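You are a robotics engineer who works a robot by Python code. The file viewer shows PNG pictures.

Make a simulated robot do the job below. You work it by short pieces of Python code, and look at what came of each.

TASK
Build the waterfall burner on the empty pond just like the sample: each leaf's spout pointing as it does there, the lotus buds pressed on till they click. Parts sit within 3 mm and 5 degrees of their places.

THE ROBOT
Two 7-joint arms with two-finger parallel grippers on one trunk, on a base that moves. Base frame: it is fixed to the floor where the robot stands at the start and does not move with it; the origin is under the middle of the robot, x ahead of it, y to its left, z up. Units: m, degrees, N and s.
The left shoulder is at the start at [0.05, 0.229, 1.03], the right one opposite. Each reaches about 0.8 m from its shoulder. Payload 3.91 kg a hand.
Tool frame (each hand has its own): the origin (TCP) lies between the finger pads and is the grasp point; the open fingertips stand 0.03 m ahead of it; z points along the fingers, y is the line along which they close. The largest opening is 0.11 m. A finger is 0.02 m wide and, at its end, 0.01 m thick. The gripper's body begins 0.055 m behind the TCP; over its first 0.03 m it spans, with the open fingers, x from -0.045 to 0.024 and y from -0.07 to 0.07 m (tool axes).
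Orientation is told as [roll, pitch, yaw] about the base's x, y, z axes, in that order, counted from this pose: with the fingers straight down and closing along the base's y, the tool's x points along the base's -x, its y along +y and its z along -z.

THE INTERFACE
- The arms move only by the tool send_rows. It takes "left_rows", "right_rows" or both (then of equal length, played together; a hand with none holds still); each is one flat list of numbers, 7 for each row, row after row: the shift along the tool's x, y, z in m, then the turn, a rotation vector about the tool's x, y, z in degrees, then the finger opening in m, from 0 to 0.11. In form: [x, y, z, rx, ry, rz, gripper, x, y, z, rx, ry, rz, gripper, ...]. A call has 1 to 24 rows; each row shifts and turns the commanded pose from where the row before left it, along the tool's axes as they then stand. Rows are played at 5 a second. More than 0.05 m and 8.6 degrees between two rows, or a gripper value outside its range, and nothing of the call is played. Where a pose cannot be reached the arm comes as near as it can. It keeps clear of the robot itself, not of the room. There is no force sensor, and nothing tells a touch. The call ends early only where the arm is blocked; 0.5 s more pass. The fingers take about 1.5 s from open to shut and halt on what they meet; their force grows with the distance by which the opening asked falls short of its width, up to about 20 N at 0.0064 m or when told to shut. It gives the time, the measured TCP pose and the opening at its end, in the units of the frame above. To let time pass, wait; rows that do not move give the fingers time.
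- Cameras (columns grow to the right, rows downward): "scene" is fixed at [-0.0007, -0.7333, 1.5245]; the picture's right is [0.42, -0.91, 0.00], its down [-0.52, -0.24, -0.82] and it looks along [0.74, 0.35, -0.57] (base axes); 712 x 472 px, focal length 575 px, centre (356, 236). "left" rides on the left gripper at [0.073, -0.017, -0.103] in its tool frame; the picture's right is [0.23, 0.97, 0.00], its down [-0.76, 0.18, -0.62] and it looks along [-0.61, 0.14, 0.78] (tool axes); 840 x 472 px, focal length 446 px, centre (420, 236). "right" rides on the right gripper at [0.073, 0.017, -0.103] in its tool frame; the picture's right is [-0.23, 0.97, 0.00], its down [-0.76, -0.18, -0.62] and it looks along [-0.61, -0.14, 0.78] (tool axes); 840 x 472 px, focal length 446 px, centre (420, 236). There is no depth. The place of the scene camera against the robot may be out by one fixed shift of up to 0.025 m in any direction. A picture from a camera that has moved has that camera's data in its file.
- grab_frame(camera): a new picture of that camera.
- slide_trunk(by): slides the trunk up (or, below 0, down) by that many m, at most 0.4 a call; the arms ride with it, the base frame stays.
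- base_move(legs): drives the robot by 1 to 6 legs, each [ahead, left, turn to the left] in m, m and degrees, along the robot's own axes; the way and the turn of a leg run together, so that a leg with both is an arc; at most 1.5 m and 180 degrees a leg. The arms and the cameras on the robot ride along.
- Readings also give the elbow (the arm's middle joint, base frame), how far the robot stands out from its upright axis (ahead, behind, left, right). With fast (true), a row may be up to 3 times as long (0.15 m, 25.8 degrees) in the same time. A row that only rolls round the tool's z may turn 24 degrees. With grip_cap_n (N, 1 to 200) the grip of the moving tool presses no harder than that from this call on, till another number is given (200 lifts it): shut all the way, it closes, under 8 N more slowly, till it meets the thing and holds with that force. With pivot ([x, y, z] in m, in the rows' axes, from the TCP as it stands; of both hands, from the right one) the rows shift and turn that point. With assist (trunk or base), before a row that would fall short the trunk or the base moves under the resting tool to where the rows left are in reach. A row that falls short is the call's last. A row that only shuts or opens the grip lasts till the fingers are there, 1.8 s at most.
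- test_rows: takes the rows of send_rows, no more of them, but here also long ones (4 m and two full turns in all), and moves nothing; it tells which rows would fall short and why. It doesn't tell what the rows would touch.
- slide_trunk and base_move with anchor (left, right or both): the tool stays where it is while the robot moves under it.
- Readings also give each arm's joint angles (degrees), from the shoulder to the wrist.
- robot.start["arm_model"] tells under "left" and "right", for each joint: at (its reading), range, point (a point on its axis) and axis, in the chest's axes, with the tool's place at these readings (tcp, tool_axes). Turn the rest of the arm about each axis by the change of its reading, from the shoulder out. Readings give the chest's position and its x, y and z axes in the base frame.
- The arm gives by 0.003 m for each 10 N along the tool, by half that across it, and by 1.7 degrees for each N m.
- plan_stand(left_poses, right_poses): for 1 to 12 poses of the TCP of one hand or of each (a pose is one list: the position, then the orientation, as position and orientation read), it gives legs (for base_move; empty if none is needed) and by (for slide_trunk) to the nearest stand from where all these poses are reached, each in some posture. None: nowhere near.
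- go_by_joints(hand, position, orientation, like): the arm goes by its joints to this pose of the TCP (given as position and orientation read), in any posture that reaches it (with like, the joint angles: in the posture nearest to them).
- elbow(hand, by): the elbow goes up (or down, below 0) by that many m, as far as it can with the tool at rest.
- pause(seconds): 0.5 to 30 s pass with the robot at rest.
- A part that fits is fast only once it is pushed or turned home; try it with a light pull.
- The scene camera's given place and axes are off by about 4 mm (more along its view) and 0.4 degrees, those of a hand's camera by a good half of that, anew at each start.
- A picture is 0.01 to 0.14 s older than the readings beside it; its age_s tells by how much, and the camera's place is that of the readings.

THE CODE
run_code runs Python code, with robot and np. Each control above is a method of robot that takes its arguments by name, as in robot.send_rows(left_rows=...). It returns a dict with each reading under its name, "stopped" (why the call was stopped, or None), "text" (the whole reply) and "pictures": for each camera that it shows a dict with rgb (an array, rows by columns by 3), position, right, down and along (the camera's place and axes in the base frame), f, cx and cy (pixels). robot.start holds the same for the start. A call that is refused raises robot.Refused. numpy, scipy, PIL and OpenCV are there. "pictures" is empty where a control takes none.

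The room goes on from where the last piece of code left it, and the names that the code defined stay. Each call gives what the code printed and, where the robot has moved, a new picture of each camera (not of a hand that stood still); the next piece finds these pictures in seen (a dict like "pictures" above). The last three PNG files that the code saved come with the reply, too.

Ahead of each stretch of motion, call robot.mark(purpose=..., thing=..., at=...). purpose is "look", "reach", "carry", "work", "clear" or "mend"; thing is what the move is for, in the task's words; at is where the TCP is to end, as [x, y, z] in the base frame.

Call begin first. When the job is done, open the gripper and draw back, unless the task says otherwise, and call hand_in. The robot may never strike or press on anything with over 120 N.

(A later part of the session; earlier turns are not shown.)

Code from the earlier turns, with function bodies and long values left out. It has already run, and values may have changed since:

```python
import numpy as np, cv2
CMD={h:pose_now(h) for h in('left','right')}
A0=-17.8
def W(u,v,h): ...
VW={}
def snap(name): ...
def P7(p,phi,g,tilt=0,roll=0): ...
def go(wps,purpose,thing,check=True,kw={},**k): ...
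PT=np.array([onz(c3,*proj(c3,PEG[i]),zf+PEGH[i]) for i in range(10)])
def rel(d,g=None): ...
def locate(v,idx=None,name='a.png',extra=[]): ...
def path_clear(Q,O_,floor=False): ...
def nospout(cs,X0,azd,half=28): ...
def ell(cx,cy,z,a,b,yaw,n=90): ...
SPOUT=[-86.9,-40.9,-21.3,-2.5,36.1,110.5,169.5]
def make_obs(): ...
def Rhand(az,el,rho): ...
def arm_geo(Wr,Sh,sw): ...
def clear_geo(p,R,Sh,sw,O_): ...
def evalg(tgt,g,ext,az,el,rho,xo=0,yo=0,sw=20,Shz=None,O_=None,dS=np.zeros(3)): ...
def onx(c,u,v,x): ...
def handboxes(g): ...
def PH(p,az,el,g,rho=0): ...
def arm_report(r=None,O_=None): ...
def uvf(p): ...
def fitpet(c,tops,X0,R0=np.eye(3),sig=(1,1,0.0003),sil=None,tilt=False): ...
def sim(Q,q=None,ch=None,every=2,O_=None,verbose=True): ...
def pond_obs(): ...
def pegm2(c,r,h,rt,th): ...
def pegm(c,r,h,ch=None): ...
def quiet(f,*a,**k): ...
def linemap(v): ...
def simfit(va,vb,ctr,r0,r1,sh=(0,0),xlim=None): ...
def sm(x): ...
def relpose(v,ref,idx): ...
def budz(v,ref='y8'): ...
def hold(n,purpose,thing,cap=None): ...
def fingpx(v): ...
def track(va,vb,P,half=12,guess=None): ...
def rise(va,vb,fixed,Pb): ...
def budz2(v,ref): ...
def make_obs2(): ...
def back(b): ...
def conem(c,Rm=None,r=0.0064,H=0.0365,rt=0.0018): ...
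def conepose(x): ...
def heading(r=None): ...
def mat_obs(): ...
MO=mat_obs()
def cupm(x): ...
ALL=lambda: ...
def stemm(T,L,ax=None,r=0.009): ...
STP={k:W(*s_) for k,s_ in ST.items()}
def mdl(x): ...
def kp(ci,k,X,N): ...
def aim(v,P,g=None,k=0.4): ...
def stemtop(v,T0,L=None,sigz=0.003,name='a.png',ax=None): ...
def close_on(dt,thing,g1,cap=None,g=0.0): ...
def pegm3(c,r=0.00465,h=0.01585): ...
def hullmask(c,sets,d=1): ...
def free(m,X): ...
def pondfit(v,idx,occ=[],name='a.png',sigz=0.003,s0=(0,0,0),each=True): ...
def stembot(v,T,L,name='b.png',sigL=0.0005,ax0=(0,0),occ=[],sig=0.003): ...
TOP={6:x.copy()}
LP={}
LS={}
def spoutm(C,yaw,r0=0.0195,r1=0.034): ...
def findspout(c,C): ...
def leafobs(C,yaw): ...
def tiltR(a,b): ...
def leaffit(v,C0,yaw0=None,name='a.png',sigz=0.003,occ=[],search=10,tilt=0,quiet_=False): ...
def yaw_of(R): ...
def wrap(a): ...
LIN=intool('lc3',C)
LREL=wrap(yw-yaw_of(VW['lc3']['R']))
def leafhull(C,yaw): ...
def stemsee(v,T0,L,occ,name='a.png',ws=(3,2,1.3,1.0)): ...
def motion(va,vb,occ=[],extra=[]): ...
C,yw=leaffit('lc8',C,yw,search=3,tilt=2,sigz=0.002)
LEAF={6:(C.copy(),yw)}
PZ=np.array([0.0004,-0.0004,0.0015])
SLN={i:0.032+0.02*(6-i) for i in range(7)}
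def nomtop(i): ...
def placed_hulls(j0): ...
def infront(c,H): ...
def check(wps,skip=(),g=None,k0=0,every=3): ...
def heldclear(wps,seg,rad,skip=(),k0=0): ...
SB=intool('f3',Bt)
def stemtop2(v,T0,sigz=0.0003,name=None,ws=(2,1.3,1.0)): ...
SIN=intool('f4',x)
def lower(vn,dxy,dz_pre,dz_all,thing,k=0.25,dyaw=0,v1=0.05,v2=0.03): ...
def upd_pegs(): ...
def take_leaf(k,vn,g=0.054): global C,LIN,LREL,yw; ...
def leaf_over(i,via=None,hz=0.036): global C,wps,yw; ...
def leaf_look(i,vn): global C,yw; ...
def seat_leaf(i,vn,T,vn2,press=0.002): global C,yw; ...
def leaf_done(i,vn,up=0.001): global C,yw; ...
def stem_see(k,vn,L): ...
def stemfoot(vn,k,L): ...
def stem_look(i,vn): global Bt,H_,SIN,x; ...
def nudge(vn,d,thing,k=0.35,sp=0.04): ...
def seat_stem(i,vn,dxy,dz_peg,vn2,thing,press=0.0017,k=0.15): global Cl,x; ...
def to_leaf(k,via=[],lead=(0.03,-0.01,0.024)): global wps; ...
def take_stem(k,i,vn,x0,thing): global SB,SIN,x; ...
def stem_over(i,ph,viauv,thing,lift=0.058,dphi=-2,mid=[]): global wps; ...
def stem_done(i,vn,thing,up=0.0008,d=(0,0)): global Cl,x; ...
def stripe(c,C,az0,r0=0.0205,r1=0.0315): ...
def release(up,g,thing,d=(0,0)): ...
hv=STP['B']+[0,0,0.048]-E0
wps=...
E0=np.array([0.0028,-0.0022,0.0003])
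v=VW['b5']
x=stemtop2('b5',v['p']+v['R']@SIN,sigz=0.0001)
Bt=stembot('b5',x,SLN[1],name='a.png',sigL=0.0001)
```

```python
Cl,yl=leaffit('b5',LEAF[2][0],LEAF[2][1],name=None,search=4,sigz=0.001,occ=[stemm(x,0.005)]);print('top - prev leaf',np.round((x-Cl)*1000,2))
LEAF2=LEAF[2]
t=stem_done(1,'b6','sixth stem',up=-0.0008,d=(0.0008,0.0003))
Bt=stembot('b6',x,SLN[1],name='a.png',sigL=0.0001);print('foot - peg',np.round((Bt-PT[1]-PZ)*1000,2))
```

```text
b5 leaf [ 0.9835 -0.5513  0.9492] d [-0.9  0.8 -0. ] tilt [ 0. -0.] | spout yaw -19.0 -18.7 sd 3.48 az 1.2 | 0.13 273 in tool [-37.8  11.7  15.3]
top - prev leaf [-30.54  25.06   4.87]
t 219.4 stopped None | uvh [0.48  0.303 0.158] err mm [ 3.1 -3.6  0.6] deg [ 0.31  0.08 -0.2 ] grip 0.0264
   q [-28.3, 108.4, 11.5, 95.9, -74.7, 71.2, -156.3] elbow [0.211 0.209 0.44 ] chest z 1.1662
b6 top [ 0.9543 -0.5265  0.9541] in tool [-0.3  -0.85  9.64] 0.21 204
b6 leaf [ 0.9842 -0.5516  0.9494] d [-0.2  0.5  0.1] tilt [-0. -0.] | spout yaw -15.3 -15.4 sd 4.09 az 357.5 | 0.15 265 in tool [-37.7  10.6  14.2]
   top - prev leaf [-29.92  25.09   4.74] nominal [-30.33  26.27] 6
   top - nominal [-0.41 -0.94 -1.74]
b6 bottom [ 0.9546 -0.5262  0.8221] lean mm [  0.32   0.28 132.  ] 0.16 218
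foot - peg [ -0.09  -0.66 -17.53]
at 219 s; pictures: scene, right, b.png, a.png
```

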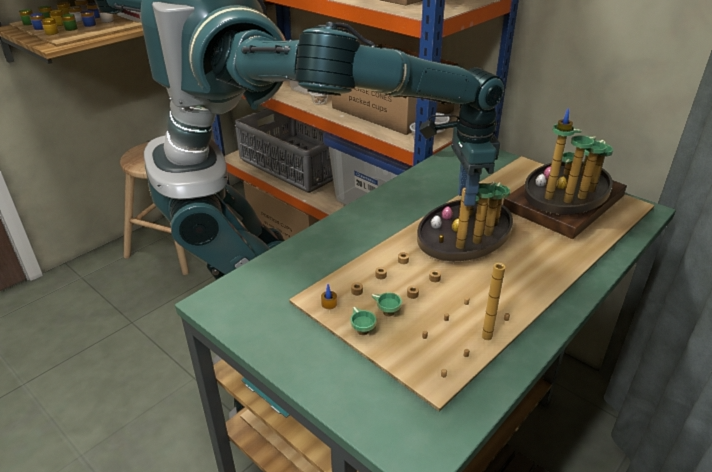

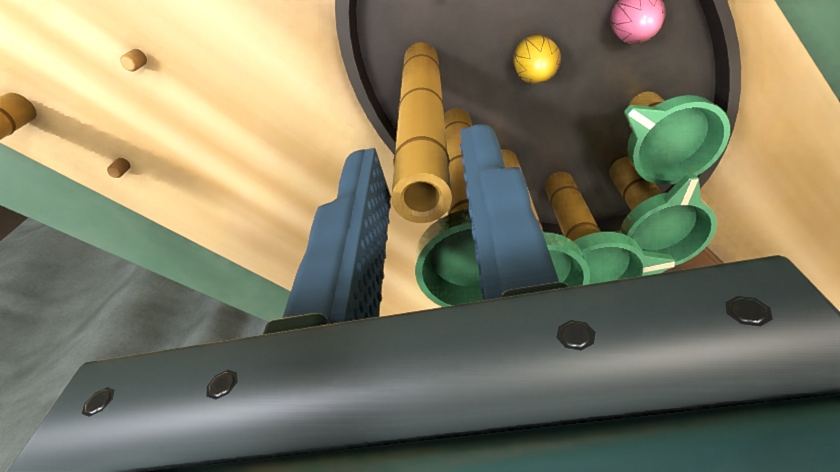

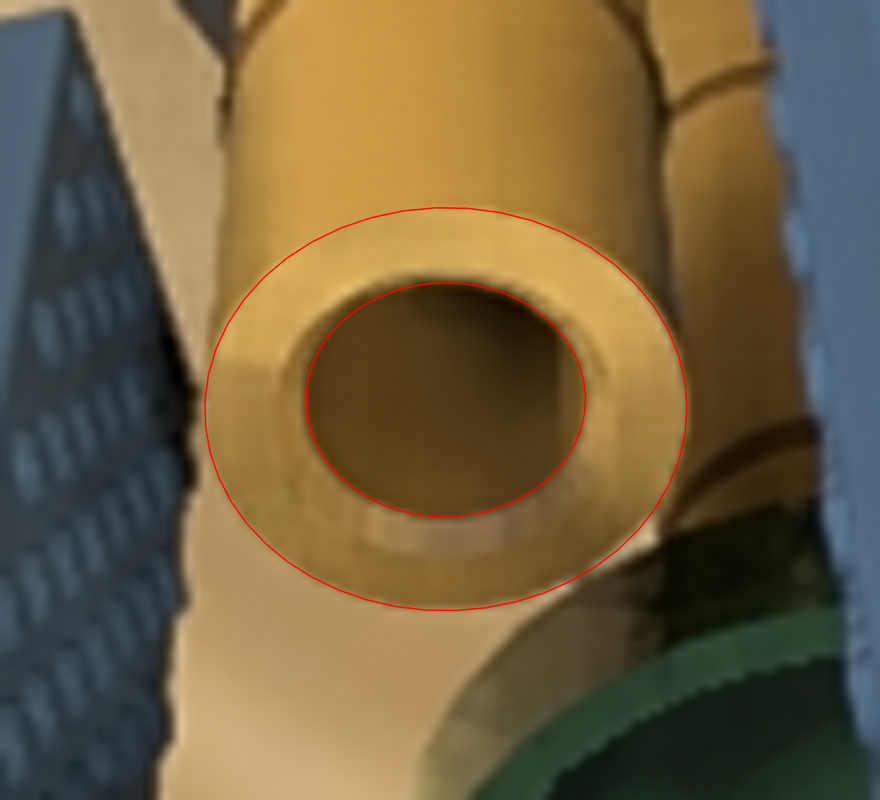

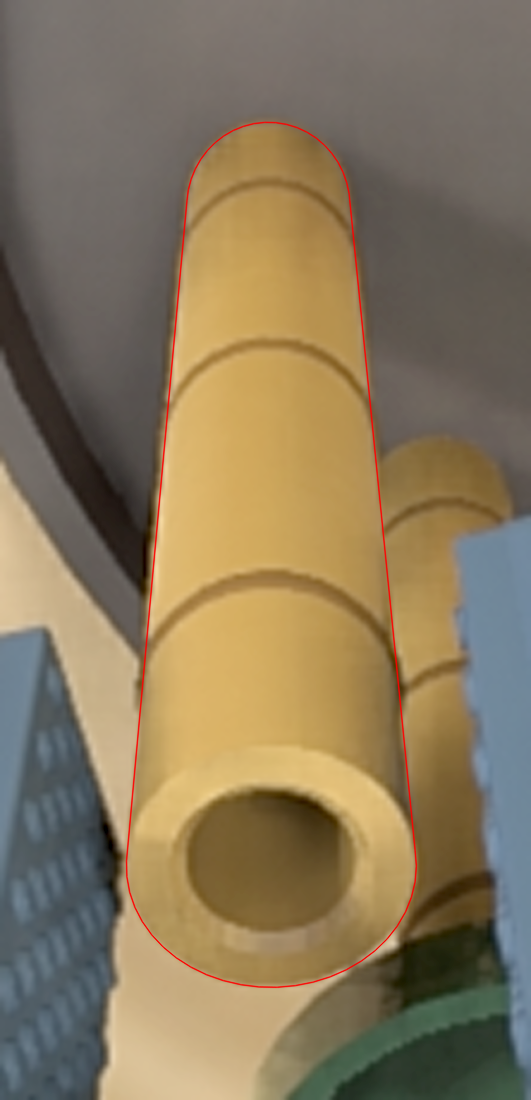

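```python
k='e';LS[k]=88.0;E0=np.array([0.003,-0.002,-0.0003]);TOP[1][2]=0.9546
if to_leaf(k,[(P7(W(0.41,0.303,0.19),50,0.038),0.05,0.22)],lead=(0.016,-0.005,0.034))>0.008:
    r=go(wps,'reach','leaf');c=snap('le1');LP[k],LS[k]=leaffit('le1',LP[k],LS[k],sigz=0.001)
```

```text
10 rows; hand [(0.014, 't+', 'st1'), (0.018, 't+', 'Le'), (0.018, 't+', 'st1')] arm [(0.163, 'wrist', 'D')] 
   joints min [ -14.  104.  -73.   98.  -77.   41. -154.    0.] max [  22.  122.    5.  107.  -64.   80. -151.    0.]
10 rows: every row is in reach
t 222.0 stopped None | uvh [0.245 0.313 0.078] err mm [ 3.5 -3.7 -1.3] deg [ 0.49 -0.22 -0.  ] grip 0.054
   q [25.2, 118.3, -73.9, 103.4, -66.5, 43.5, -151.9] elbow [0.11  0.147 0.479] chest z 1.1685
le1 leaf [ 0.7257 -0.4623  0.8371] d [-0.9  0.2 -0.7] tilt [-0. -0.] | spout yaw 87.5 87.5 sd 189.2 az 254.7 | 0.16 769 in tool [ 0.2 -2.1 47.3]
at 222 s; pictures: scene, right, a.png
```

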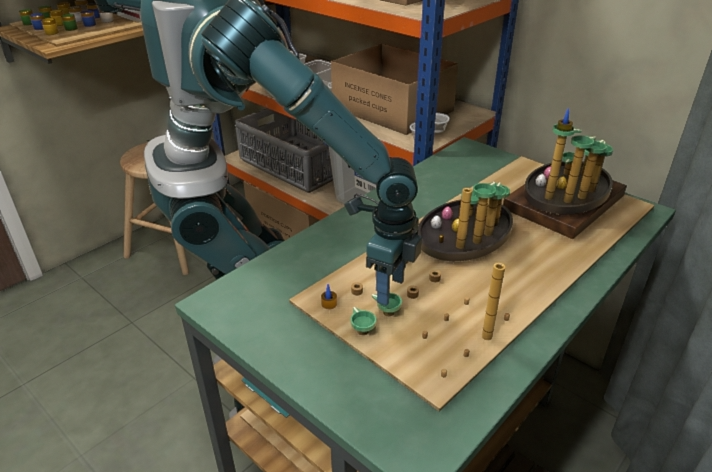

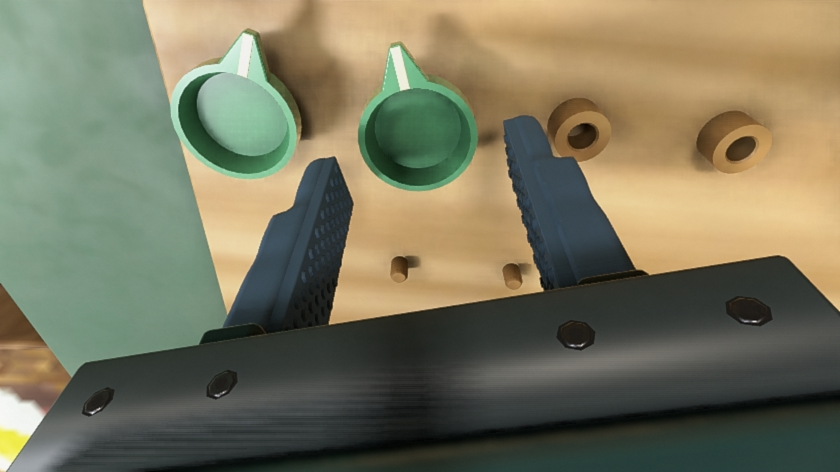

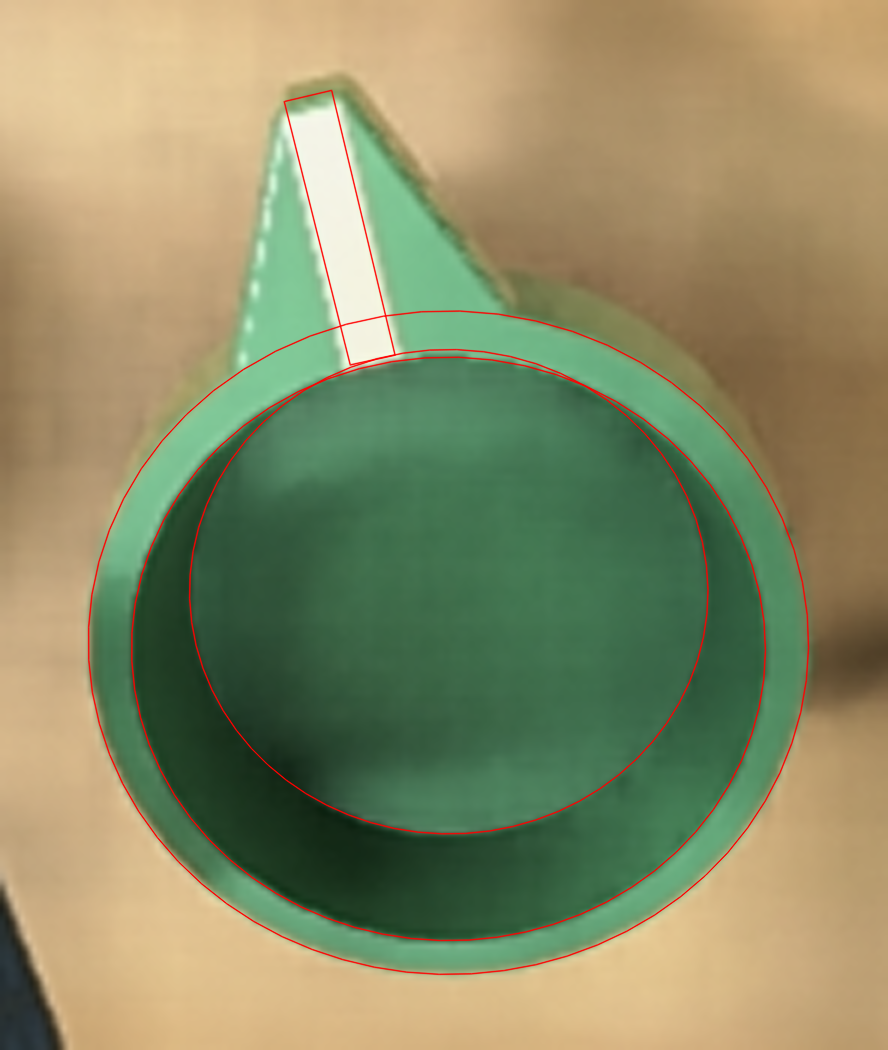

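```python
LP['d'],LS['d']=leaffit('le1',LP['d'],LS['d'],sigz=0.0005,name=None);MO['Ld']=leafobs(LP['d'],LS['d'])
take_leaf('e','le1',g=0.053)
E0=np.array([0.003,-0.0025,0.0005])
def leaf_over2(i,mid,hz=0.036):
    global wps
    ph=A0-(SPOUT[i]-LREL);ph=(ph-20)%360+20;ph0=A0-CMD['right'][5];print('phi',round(ph0,1),'->',round(ph,1))
    hv=TOP[i]+[0,0,hz+LIN[2]]-E0;p0=CMD['right'][:3]
    m=p0+(hv-p0)*mid;m[2]=hv[2]+0.010
    wps=[(rel([0,0,0.016]),0,0.06),(rel([0,0,0.04]),0.022,0.18),(P7(m,ph0+(ph-ph0)*mid,0),0.06,0.22),(P7(hv+[0,0,0.012],ph,0),0.011,0.22),(P7(hv,ph,0),0,0.07)]
    a=check(wps,g=0.044,k0=2)
    b=heldclear(wps,[LIN,LIN+[0,0,0.012]],0.034,k0=4);b2=heldclear(wps,[LIN,LIN+[0,0,0.025]],0.005,k0=3)
    return min(a,b,b2)
if abs(leaffit.tilt).max()<2 and leaf_over2(1,0.68)>0.006:
    r=go(wps,'carry','leaf');est=leaf_look(1,'le4')
```

```text
le1 leaf [ 0.6641 -0.4401  0.8367] d [-0.8  0.2 -0.6] tilt [-0. -0.] | spout yaw 53.7 53.8 sd 93.09 az 288.5 | 0.12 814 in tool [ 20.2 -64.5  47.6]
[(0.006, 't-', 'Ld'), (0.017, 'f-', 'Ld'), (0.067, 't+', 'Ld')]
3 rows: every row is in reach
t 223.0 stopped None | uvh [0.242 0.313 0.051] err mm [ 2.3 -2.7 -1. ] deg [ 0.49 -0.22 -0.  ] grip 0.054
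   q [24.1, 114.8, -76.0, 101.3, -68.0, 40.3, -151.4] elbow [0.115 0.161 0.464] chest z 1.1684
le2 leaf [ 0.7258 -0.4618  0.8376] d [0.1 0.5 0.6] tilt [-0. -0.] | spout yaw 87.5 87.5 sd 195.74 az 254.7 | 0.2 841 in tool [ 0.3  1.2 19.8]
t 224.0 stopped None | uvh [0.241 0.313 0.053] err mm [ 1.3 -2.5  1.3] deg [ 0.2  -0.11 -0.  ] grip 0.0437
   q [24.0, 115.0, -76.0, 101.8, -68.2, 39.9, -151.0] elbow [0.117 0.161 0.465] chest z 1.1684
le3 leaf [ 0.725  -0.4627  0.8385] d [-0.8 -0.9  0.8] tilt [-0.4 -0.3] | spout yaw 87.2 87.2 sd 193.8 az 255.0 | 0.18 673 in tool [-0.5 -0.1 20.2]
in hand [-0.5 -0.1 20.2] spout rel 179.16
phi 74.2 -> 202.3
20 rows; hand [(0.025, 't-', 'Ld'), (0.029, 't-', 'st1'), (0.029, 't+', 'st1')] arm [(0.165, 'wrist', 'D')] 
   joints min [ -23.  119.  -74.   96.  -66.   43. -151.    0.] max [ 25. 139. -17. 107. -36.  57. -14.   0.]
   held [(0.024, 'st1'), (0.029, 'lf2'), (0.044, 'st2'), (0.054, 'lf3')]
   held [(0.012, 'st1'), (0.021, 'lf2'), (0.041, 'st2'), (0.053, 'Ld')]
20 rows: every row is in reach
t 228.5 stopped None | uvh [0.48  0.304 0.204] err mm [ 2.5 -3.6 -0.2] deg [ 0.37 -0.18 -0.24] grip 0.0437
   q [-21.0, 132.4, -11.5, 95.4, -45.6, 57.1, -7.2] elbow [0.262 0.168 0.546] chest z 1.1671
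le4 leaf [ 0.9533 -0.5261  0.99  ] d [-0. -0. -0.] tilt [0.8 0.3] | spout yaw 318.8 318.8 sd 102.55 az 23.4 | 0.17 703 in tool [-0.5 -0.  20.2]
le4 leaf [ 0.9844 -0.5518  0.9495] d [ 0.1 -0.2  0.1] tilt [-0.  0.] | spout yaw -21.5 nan sd 0.0 az 3.7 | 0.13 494 in tool [39.9 -0.3 60.6]
le4 pegs [0] shift mm [-0.16 -1.77  0.99] yaw 0.0 0.3 19
   stem top - leaf by prev leaf [  1.17  -0.57 -35.31]
   stem top - leaf by pegs [  0.87  -0.82 -35.44]
   stem top - leaf by reading [  1.02  -0.39 -35.44]
   spout err -0.31
at 228 s; pictures: scene, right, a.png
```

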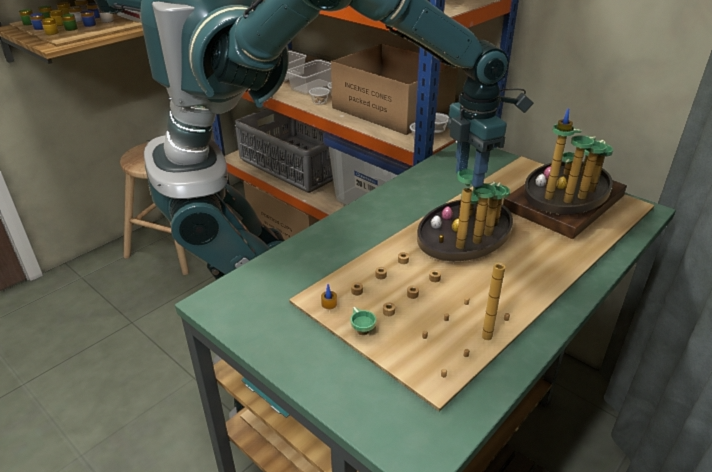

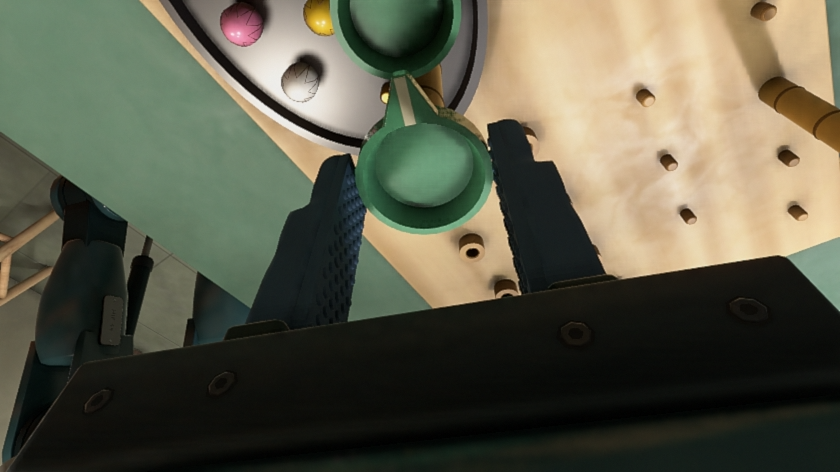

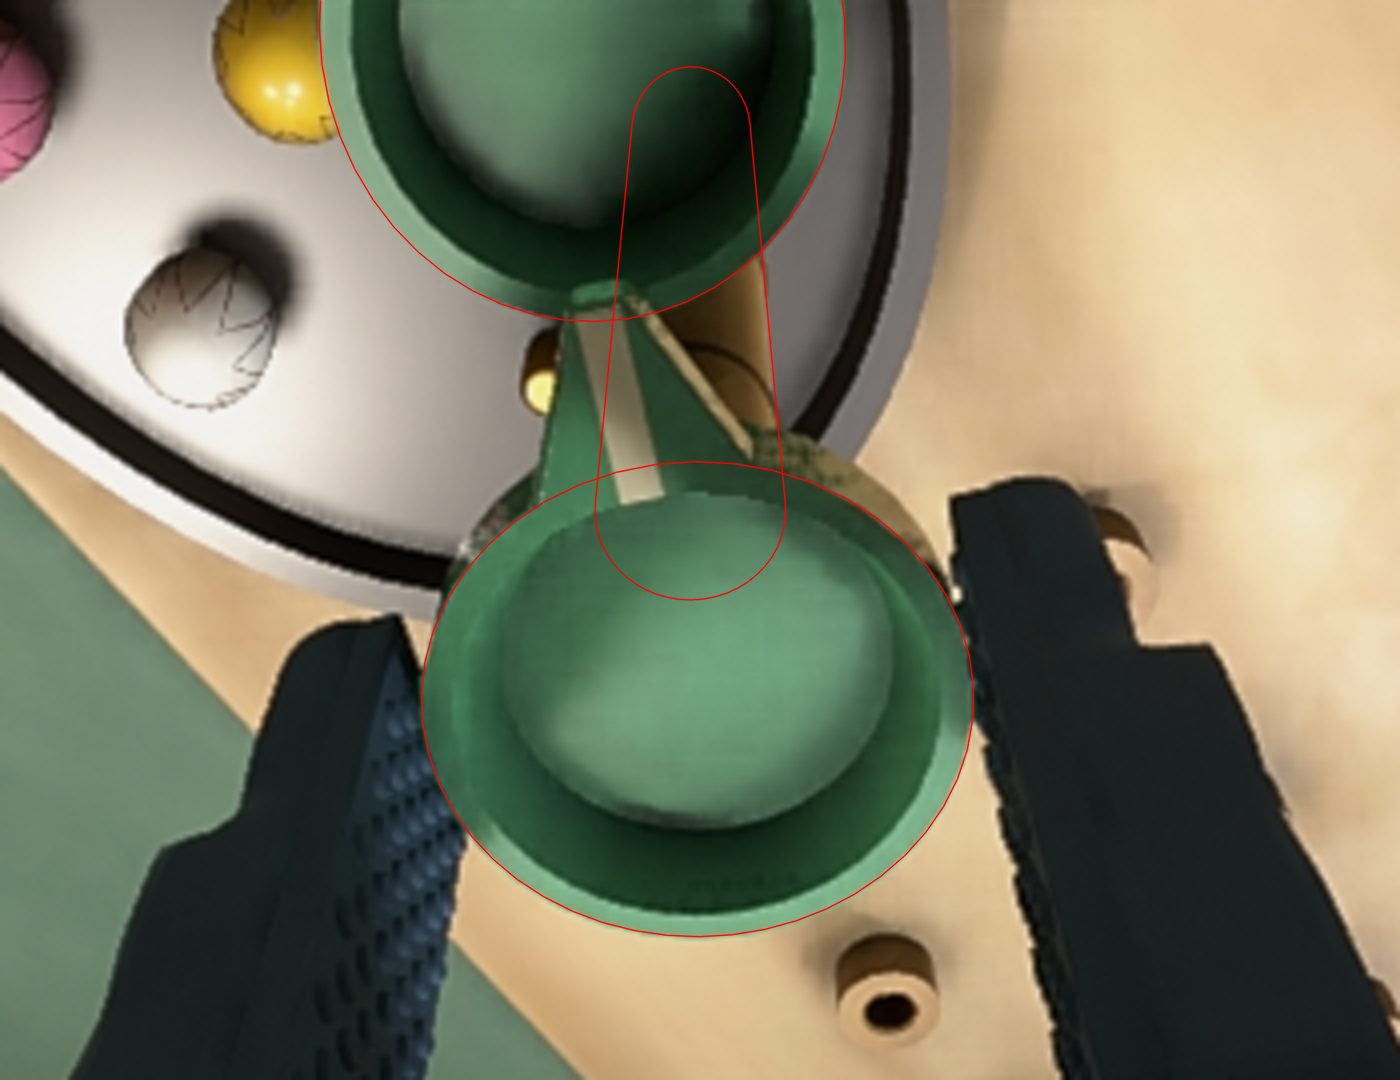

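```python
seat_leaf(1,'le4',C+[0.0010,-0.0004,-0.0350],'le5',press=0.0013)
```

```text
5 rows: every row is in reach
t 229.8 stopped None | uvh [0.479 0.305 0.184] err mm [ 1.  -3.2  2.3] deg [ 0.29 -0.12 -0.55] grip 0.0437
   q [-24.2, 131.6, -10.8, 95.5, -46.7, 54.3, -6.7] elbow [0.267 0.171 0.538] chest z 1.1672
le5 leaf [ 0.9537 -0.5274  0.9692] d [-0.  -0.   0.1] tilt [0.6 0.4] | spout yaw 318.8 318.8 sd 104.81 az 23.4 | 0.17 699 in tool [-0.4 -0.  20.1]
le5 leaf [ 0.9839 -0.5524  0.9493] d [-0.3 -0.8 -0.1] tilt [-0.  0.] | spout yaw -21.5 nan sd 0.0 az 3.7 | 0.16 573 in tool [38.8 -0.3 39.9]
   leaf - prev leaf [-30.21  25.02  19.91] nominal [-30.33  26.27] 20 | leaf - stem top [-0.64 -0.88 14.57] spout err -0.26
at 230 s; pictures: scene, right
```

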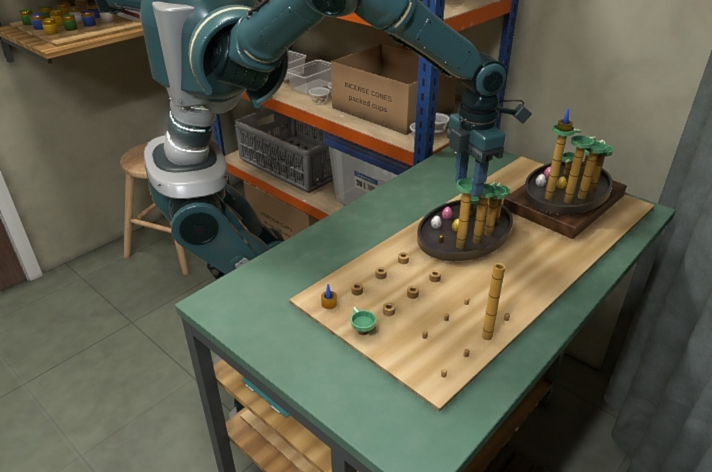

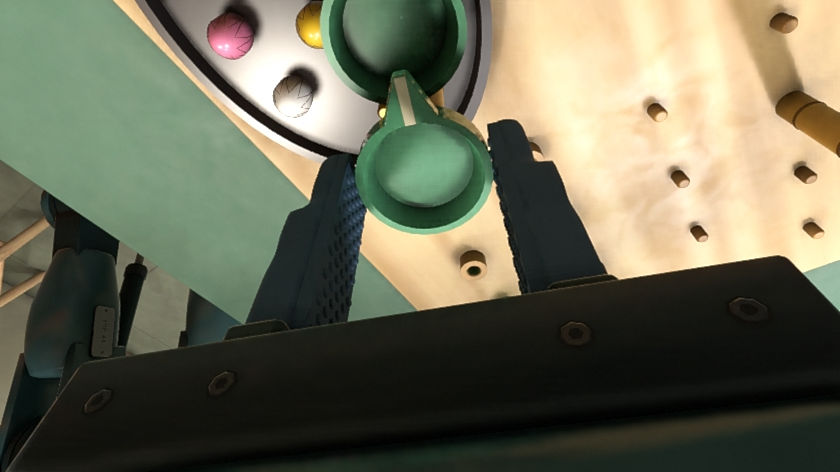

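```python
leaf_done(1,'le6',up=0.0012)
E0=np.array([0.0033,-0.003,-0.0008])
hv=STP['D']+[0,0,0.048]-E0
wps=[(rel([0,0,0.036]),0.018,0.12),(P7(hv+[0.012,0.008,0.018],146,0.036),0.02,0.22),(P7(hv,142,0.036),0,0.10)]
if abs(wrap(yw-SPOUT[1]))<2 and check(wps,k0=2)>0.012:
    r=go(wps,'reach','tallest stem')
    c=snap('d1');x=stem_see('D','d1',SLN[0])
```

```text
t 230.5 stopped None | uvh [0.479 0.305 0.184] err mm [ 0.8 -3.1  1. ] deg [ 0.36 -0.04 -0.25] grip 0.0563
   q [-24.1, 131.5, -10.8, 95.6, -46.8, 54.3, -6.9] elbow [0.267 0.171 0.538] chest z 1.1671
le6 leaf [ 0.9531 -0.5265  0.9694] d [-0.6  0.9  0.3] tilt [0.  0.3] | spout yaw 318.9 318.9 sd 143.96 az 23.3 | 0.16 824 in tool [-0.6 -0.2 20.1]
le6 leaf [ 0.9835 -0.5519  0.9497] d [-0.8 -0.3  0.3] tilt [-0.  0.] | spout yaw -21.5 nan sd 0.0 az 3.7 | 0.18 559 in tool [39.1 -0.2 39.7]
   leaf - prev leaf [-30.37  25.42  19.73] nominal [-30.33  26.27] spout err -0.15
11 rows; hand [(0.019, 't+', 'D'), (0.022, 't+', 'D'), (0.023, 't-', 'D')] arm [(0.203, 'fore2', 'D')] 
   joints min [ -17.  108.  -22.   56.  -59.   60. -101.    0.] max [ -6. 131. -14.  95. -47.  78. -14.   0.]
11 rows: every row is in reach
t 233.2 stopped None | uvh [0.305 0.474 0.199] err mm [ 0.9 -1.  -3.8] deg [ 0.57 -0.11 -0.3 ] grip 0.0369
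   q [-15.3, 106.8, -11.2, 54.3, -60.3, 79.4, -100.9] elbow [0.189 0.203 0.436] chest z 1.1671
d1 top [ 0.7388 -0.6376  0.9599] in tool [ 2.09  3.34 45.78] 0.11 205
d1 bottom [ 0.7388 -0.6381  0.8106] lean mm [-1.0000e-02 -4.7000e-01  1.4935e+02] 0.41 177
at 233 s; pictures: scene, right, a.png
```

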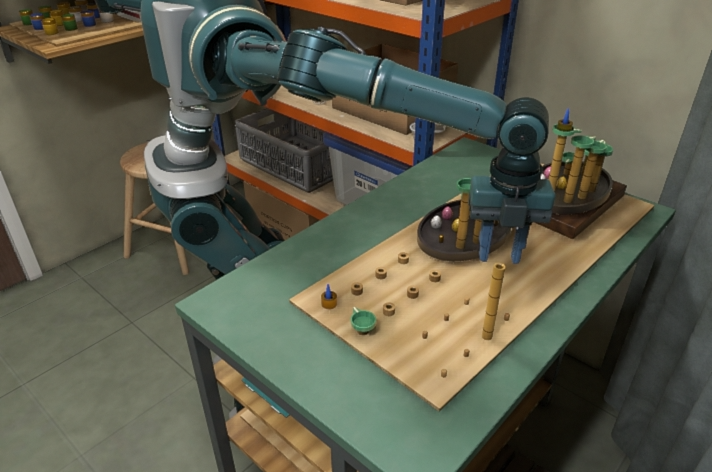

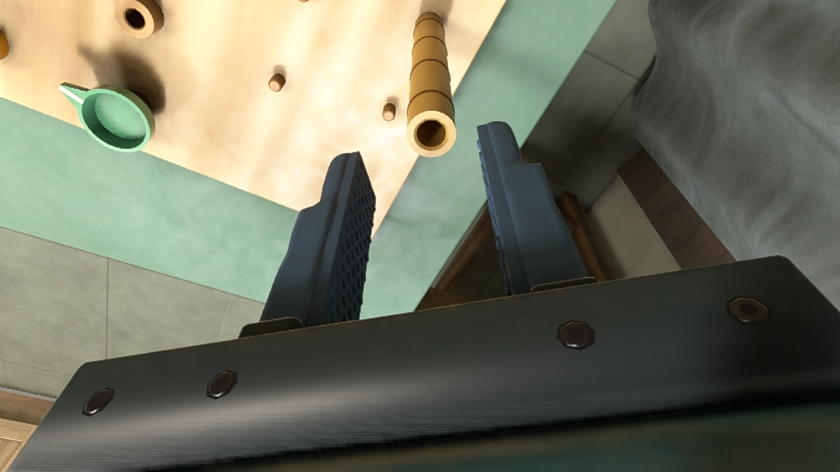

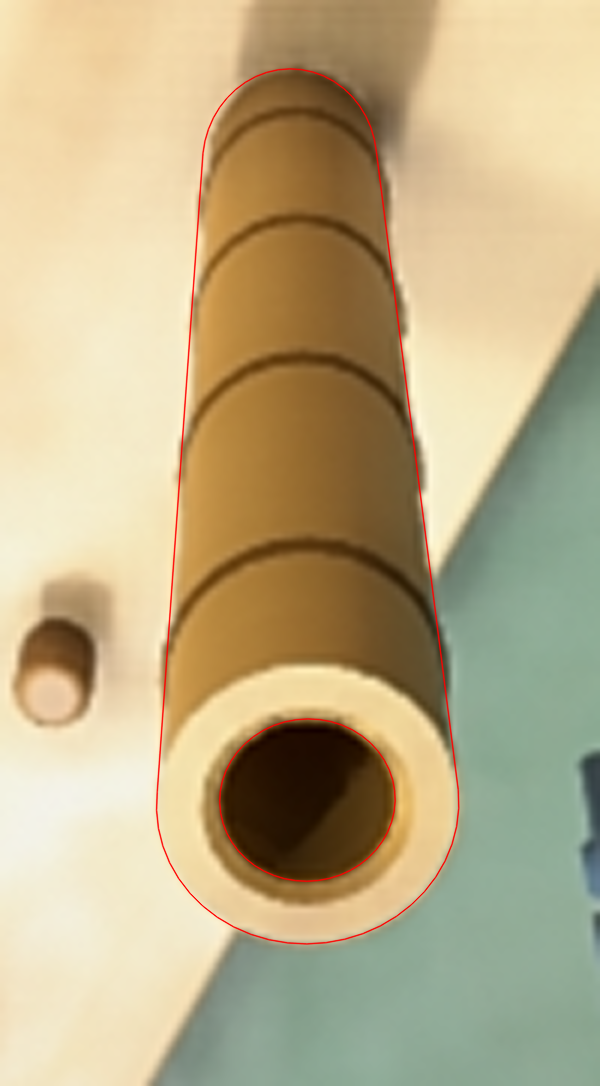

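```python
take_stem('D',0,'d1',x,'tallest stem')
E0=np.array([0.0026,-0.0022,0.0003])
if np.hypot(SB[0],SB[1])<0.004 and stem_over(0,77,(0.425,0.272),'tallest stem',dphi=5)>0.006:
    r=go(wps,'carry','tallest stem');est=stem_look(0,'d4')
```

```text
[(0.145, 'cam', 'lf1'), (0.165, 'cam', 'st1'), (0.172, 'cam', 'lf2')]
4 rows: every row is in reach
t 234.2 stopped None | uvh [0.309 0.475 0.166] err mm [ 1.9 -1.7  0.4] deg [ 0.54 -0.02 -0.3 ] grip 0.0278
   q [-22.9, 104.7, -6.8, 54.1, -60.2, 75.4, -100.7] elbow [0.189 0.209 0.422] chest z 1.1671
d2 top [ 0.7393 -0.637   0.9612] in tool [ 0.12 -0.25 10.44] 0.12 232
t 235.2 stopped None | uvh [0.309 0.475 0.167] err mm [ 2.  -1.9  0.7] deg [ 0.38 -0.18 -0.3 ] grip 0.0173
   q [-22.8, 104.7, -6.8, 54.1, -60.2, 75.3, -100.7] elbow [0.193 0.208 0.424] chest z 1.1671
d3 top [ 0.7396 -0.6373  0.9615] in tool [ 0.22 -0.16 10.41] 0.1 129
d3 bottom [ 0.7391 -0.6374  0.8095] lean mm [-5.40e-01 -9.00e-02  1.52e+02] 0.42 220
in hand top [ 0.2 -0.2 10.4] bottom [ -0.9   0.7 162.4]
13 rows; hand [(0.019, 't+', 'lf1'), (0.02, 't+', 'lf1'), (0.021, 't-', 'lf1')] arm [(0.199, 'fore2', 'lf1')] 
   joints min [ -18.  105.  -29.   55.  -69.   71. -115.    0.] max [  10.  117.   -7.  108.  -60.   79. -100.    0.]
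   held [(0.01, 'lf1'), (0.012, 'pegs'), (0.023, 'st1'), (0.03, 'rim')]
13 rows: every row is in reach
t 238.2 stopped None | uvh [0.464 0.265 0.208] err mm [ 1.9 -2.5  0.6] deg [ 0.39 -0.13 -0.2 ] grip 0.0173
   q [-7.0, 113.1, -4.3, 105.9, -70.0, 73.4, -114.5] elbow [0.188 0.19  0.48 ] chest z 1.1684
d4 top [ 0.9508 -0.4845  1.0043] in tool [ 0.19 -0.19 10.43] 0.19 117
d4 bottom [ 0.9515 -0.4845  0.8523] lean mm [7.00e-01 4.00e-02 1.52e+02] 0.14 175
   bottom in tool [ -0.79   0.51 162.43] was [ -0.89   0.7  162.41]
no pegs none in view
own peg hidden
d4 leaf [ 0.9537 -0.526   0.9694] d [ 0.6  0.5 -0.1] tilt [-0. -0.] | spout yaw 321.4 321.4 sd 14.39 az 20.8 | 0.1 165 in tool [-41.1   6.3  45. ]
   peg - bottom by prev leaf [ -0.05  -1.47 -13.06]
   peg - bottom by reading [  0.97  -1.05 -12.61]
at 238 s; pictures: scene, right, a.png
```

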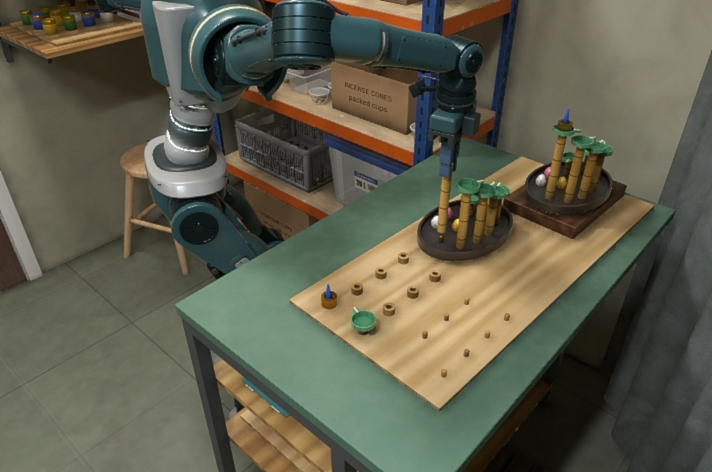

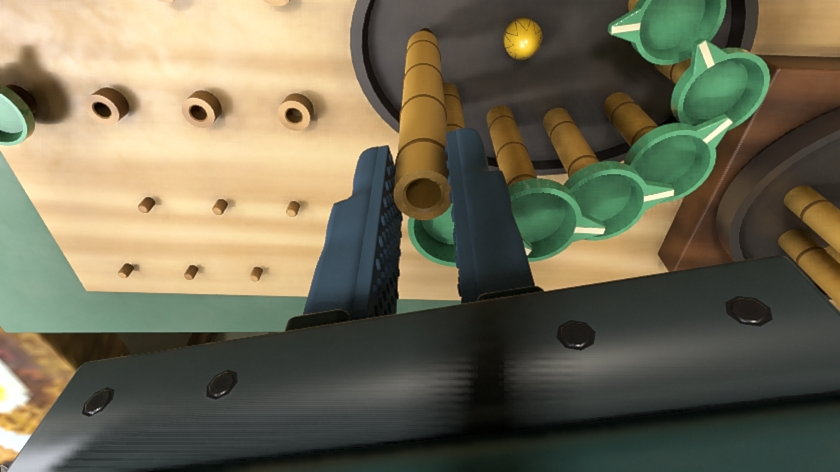

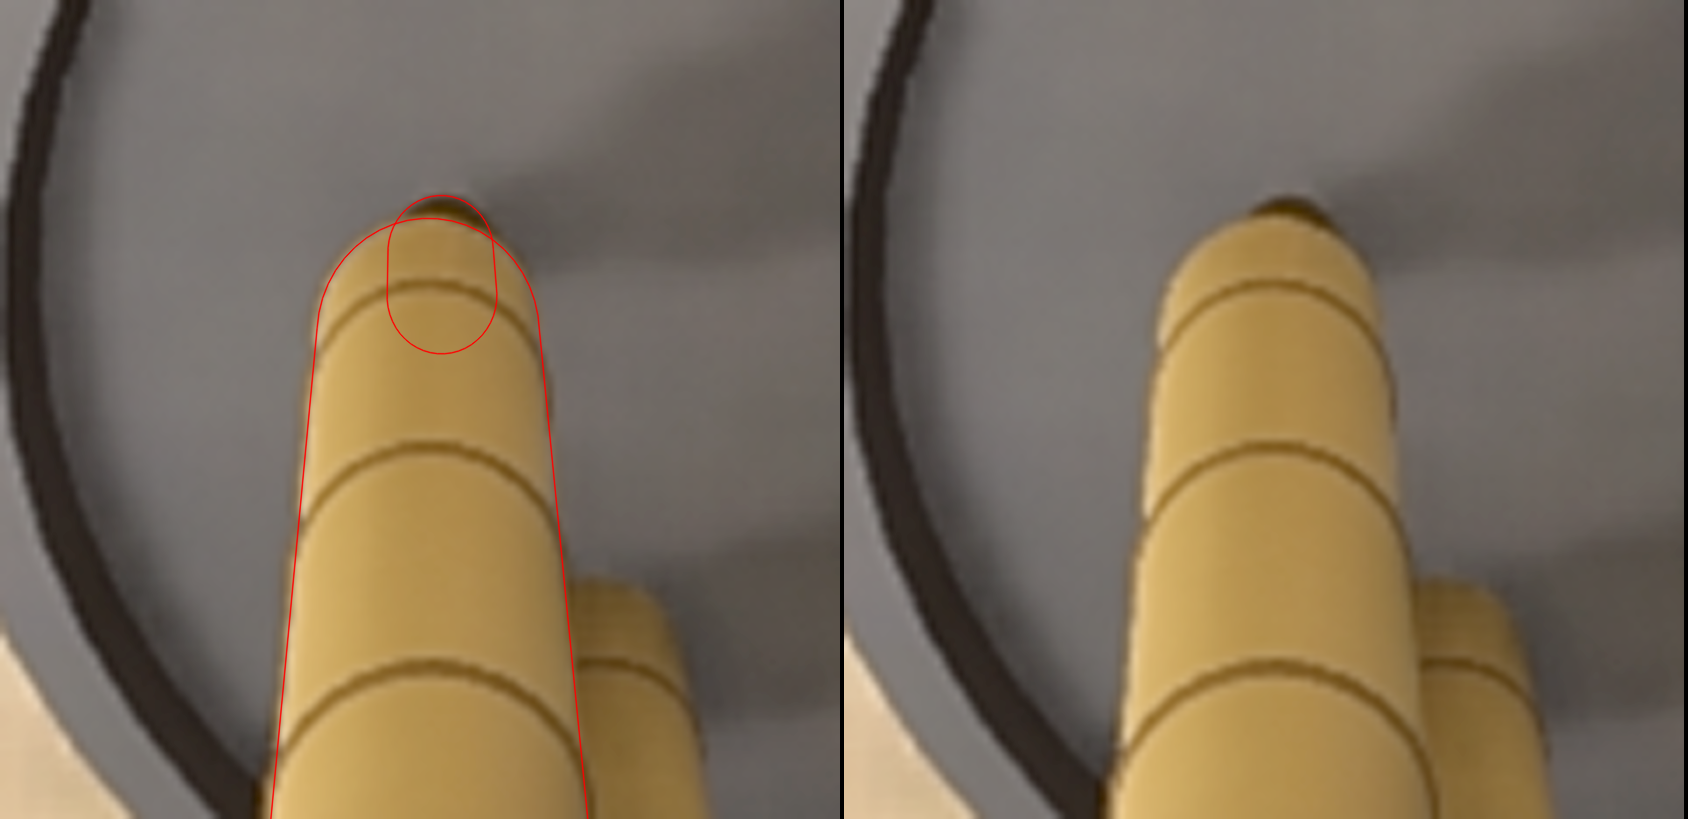

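```python
r=lower('d4',(0.0011,-0.0011),-0.009,-0.0126-0.01585-0.0024,'tallest stem',k=0.3,v1=0.04)
c=snap('d5');v=VW['d5'];x=stemtop2('d5',v['p']+v['R']@SIN,sigz=0.0001);print('top - nominal',np.round((x-nomtop(0))*1000,2))
Bt=stembot('d5',x,SLN[0],name='a.png',sigL=0.0001);print('foot - peg',np.round((Bt-PT[0]-PZ)*1000,2))
Cl,yl=leaffit('d5',LEAF[1][0],LEAF[1][1],name=None,search=4,sigz=0.001,occ=[stemm(x,0.005)]);print('top - prev leaf',np.round((x-Cl)*1000,2))
```

```text
6 rows: every row is in reach
t 239.6 stopped None | uvh [0.466 0.264 0.18 ] err mm [ 2.5 -1.6  2.9] deg [ 0.4  -0.03 -0.3 ] grip 0.0173
   q [-12.2, 111.6, -3.2, 105.9, -72.6, 69.8, -113.5] elbow [0.189 0.196 0.47 ] chest z 1.1685
d5 top [ 0.9527 -0.4853  0.9747] in tool [ 0.13 -0.1  10.43] 0.17 113
top - nominal [ 0.16  0.25 -1.13]
d5 bottom [ 0.9527 -0.4853  0.8227] lean mm [ -0.  -0. 152.] 0.25 219
foot - peg [  0.16   0.25 -16.94]
d5 leaf [ 0.9538 -0.5248  0.9694] d [ 0.7  1.7 -0. ] tilt [-0. -0.] | spout yaw 330.6 330.9 sd 8.08 az 11.6 | 0.1 199 in tool [-39.1   4.6  15.5]
top - prev leaf [-1.1  39.5   5.31]
at 240 s; pictures: scene, right, a.png
```

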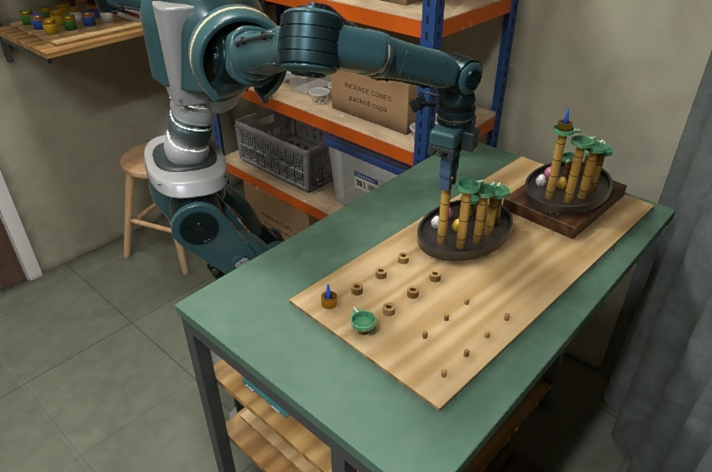

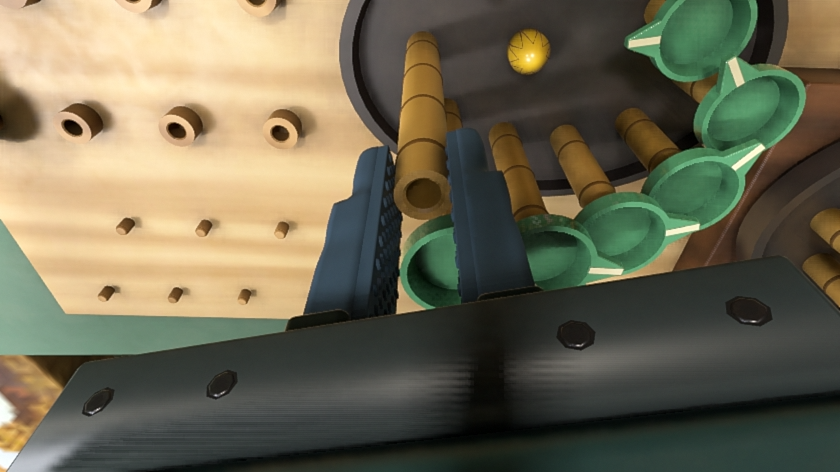

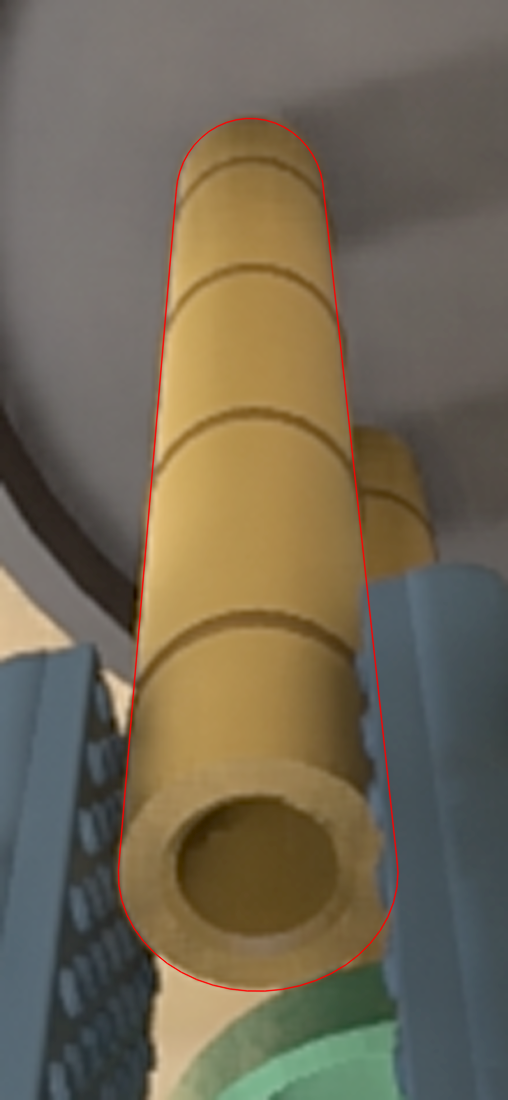

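```python
t=stem_done(0,'d6','tallest stem',up=0.0012)
Bt=stembot('d6',x,SLN[0],name=None,sigL=0.0001,ax0=(0.0003,0.0003));print('foot - peg',np.round((Bt-PT[0]-PZ)*1000,2))
k='d';E0=np.array([0.0028,-0.002,-0.0003])
if abs(t[1])<0.0028 and to_leaf(k,[(P7(W(0.39,0.276,0.205),85,0.038),0.05,0.22)],lead=(0.016,-0.008,0.036))>0.008:
    r=go(wps,'reach','last leaf');c=snap('ld1');LP[k],LS[k]=leaffit('ld1',LP[k],LS[k],sigz=0.001)
```

```text
t 240.3 stopped None | uvh [0.466 0.264 0.179] err mm [ 2.5 -1.5  1.6] deg [ 0.4  -0.03 -0.3 ] grip 0.0265
   q [-12.1, 111.6, -3.3, 105.9, -72.6, 69.8, -113.5] elbow [0.189 0.196 0.47 ] chest z 1.1684
d6 top [ 0.9531 -0.4861  0.9747] in tool [-0.74  0.42 10.34] 0.18 211
d6 leaf [ 0.9538 -0.5247  0.9695] d [0.7 1.7 0. ] tilt [-0. -0.] | spout yaw 310.1 309.7 sd 3.18 az 32.1 | 0.13 287 in tool [-39.2   4.6  15.3]
   top - prev leaf [-0.68 38.6   5.24] nominal [-2.22 40.05] 6
   top - nominal [ 0.6  -0.61 -1.14]
d6 bottom [ 0.953  -0.4852  0.8227] lean mm [-1.40e-01  9.40e-01  1.52e+02] 0.23 234
foot - peg [  0.46   0.34 -16.95]
12 rows; hand [(0.012, 't+', 'st0'), (0.015, 't+', 'st0'), (0.018, 't+', 'st0')] arm [(0.194, 'wrist', 'st0')] 
   joints min [  -2.  114.  -87.  102.  -70.   39. -132.    0.] max [  30.  127.   -9.  112.  -59.   73. -115.    0.]
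12 rows: every row is in reach
t 243.5 stopped None | uvh [0.175 0.308 0.078] err mm [ 1.6  0.1 -0.6] deg [ 0.24 -0.18 -0.28] grip 0.0532
   q [32.5, 123.2, -87.6, 101.9, -61.0, 40.4, -130.6] elbow [0.085 0.126 0.489] chest z 1.1665
ld1 leaf [ 0.6632 -0.4406  0.8376] d [-0.9 -0.5  0.9] tilt [-0.  0.] | spout yaw 53.5 53.5 sd 170.3 az 288.7 | 0.14 781 in tool [-2.   1.8 46. ]
at 244 s; pictures: scene, right, b.png, a.png
```

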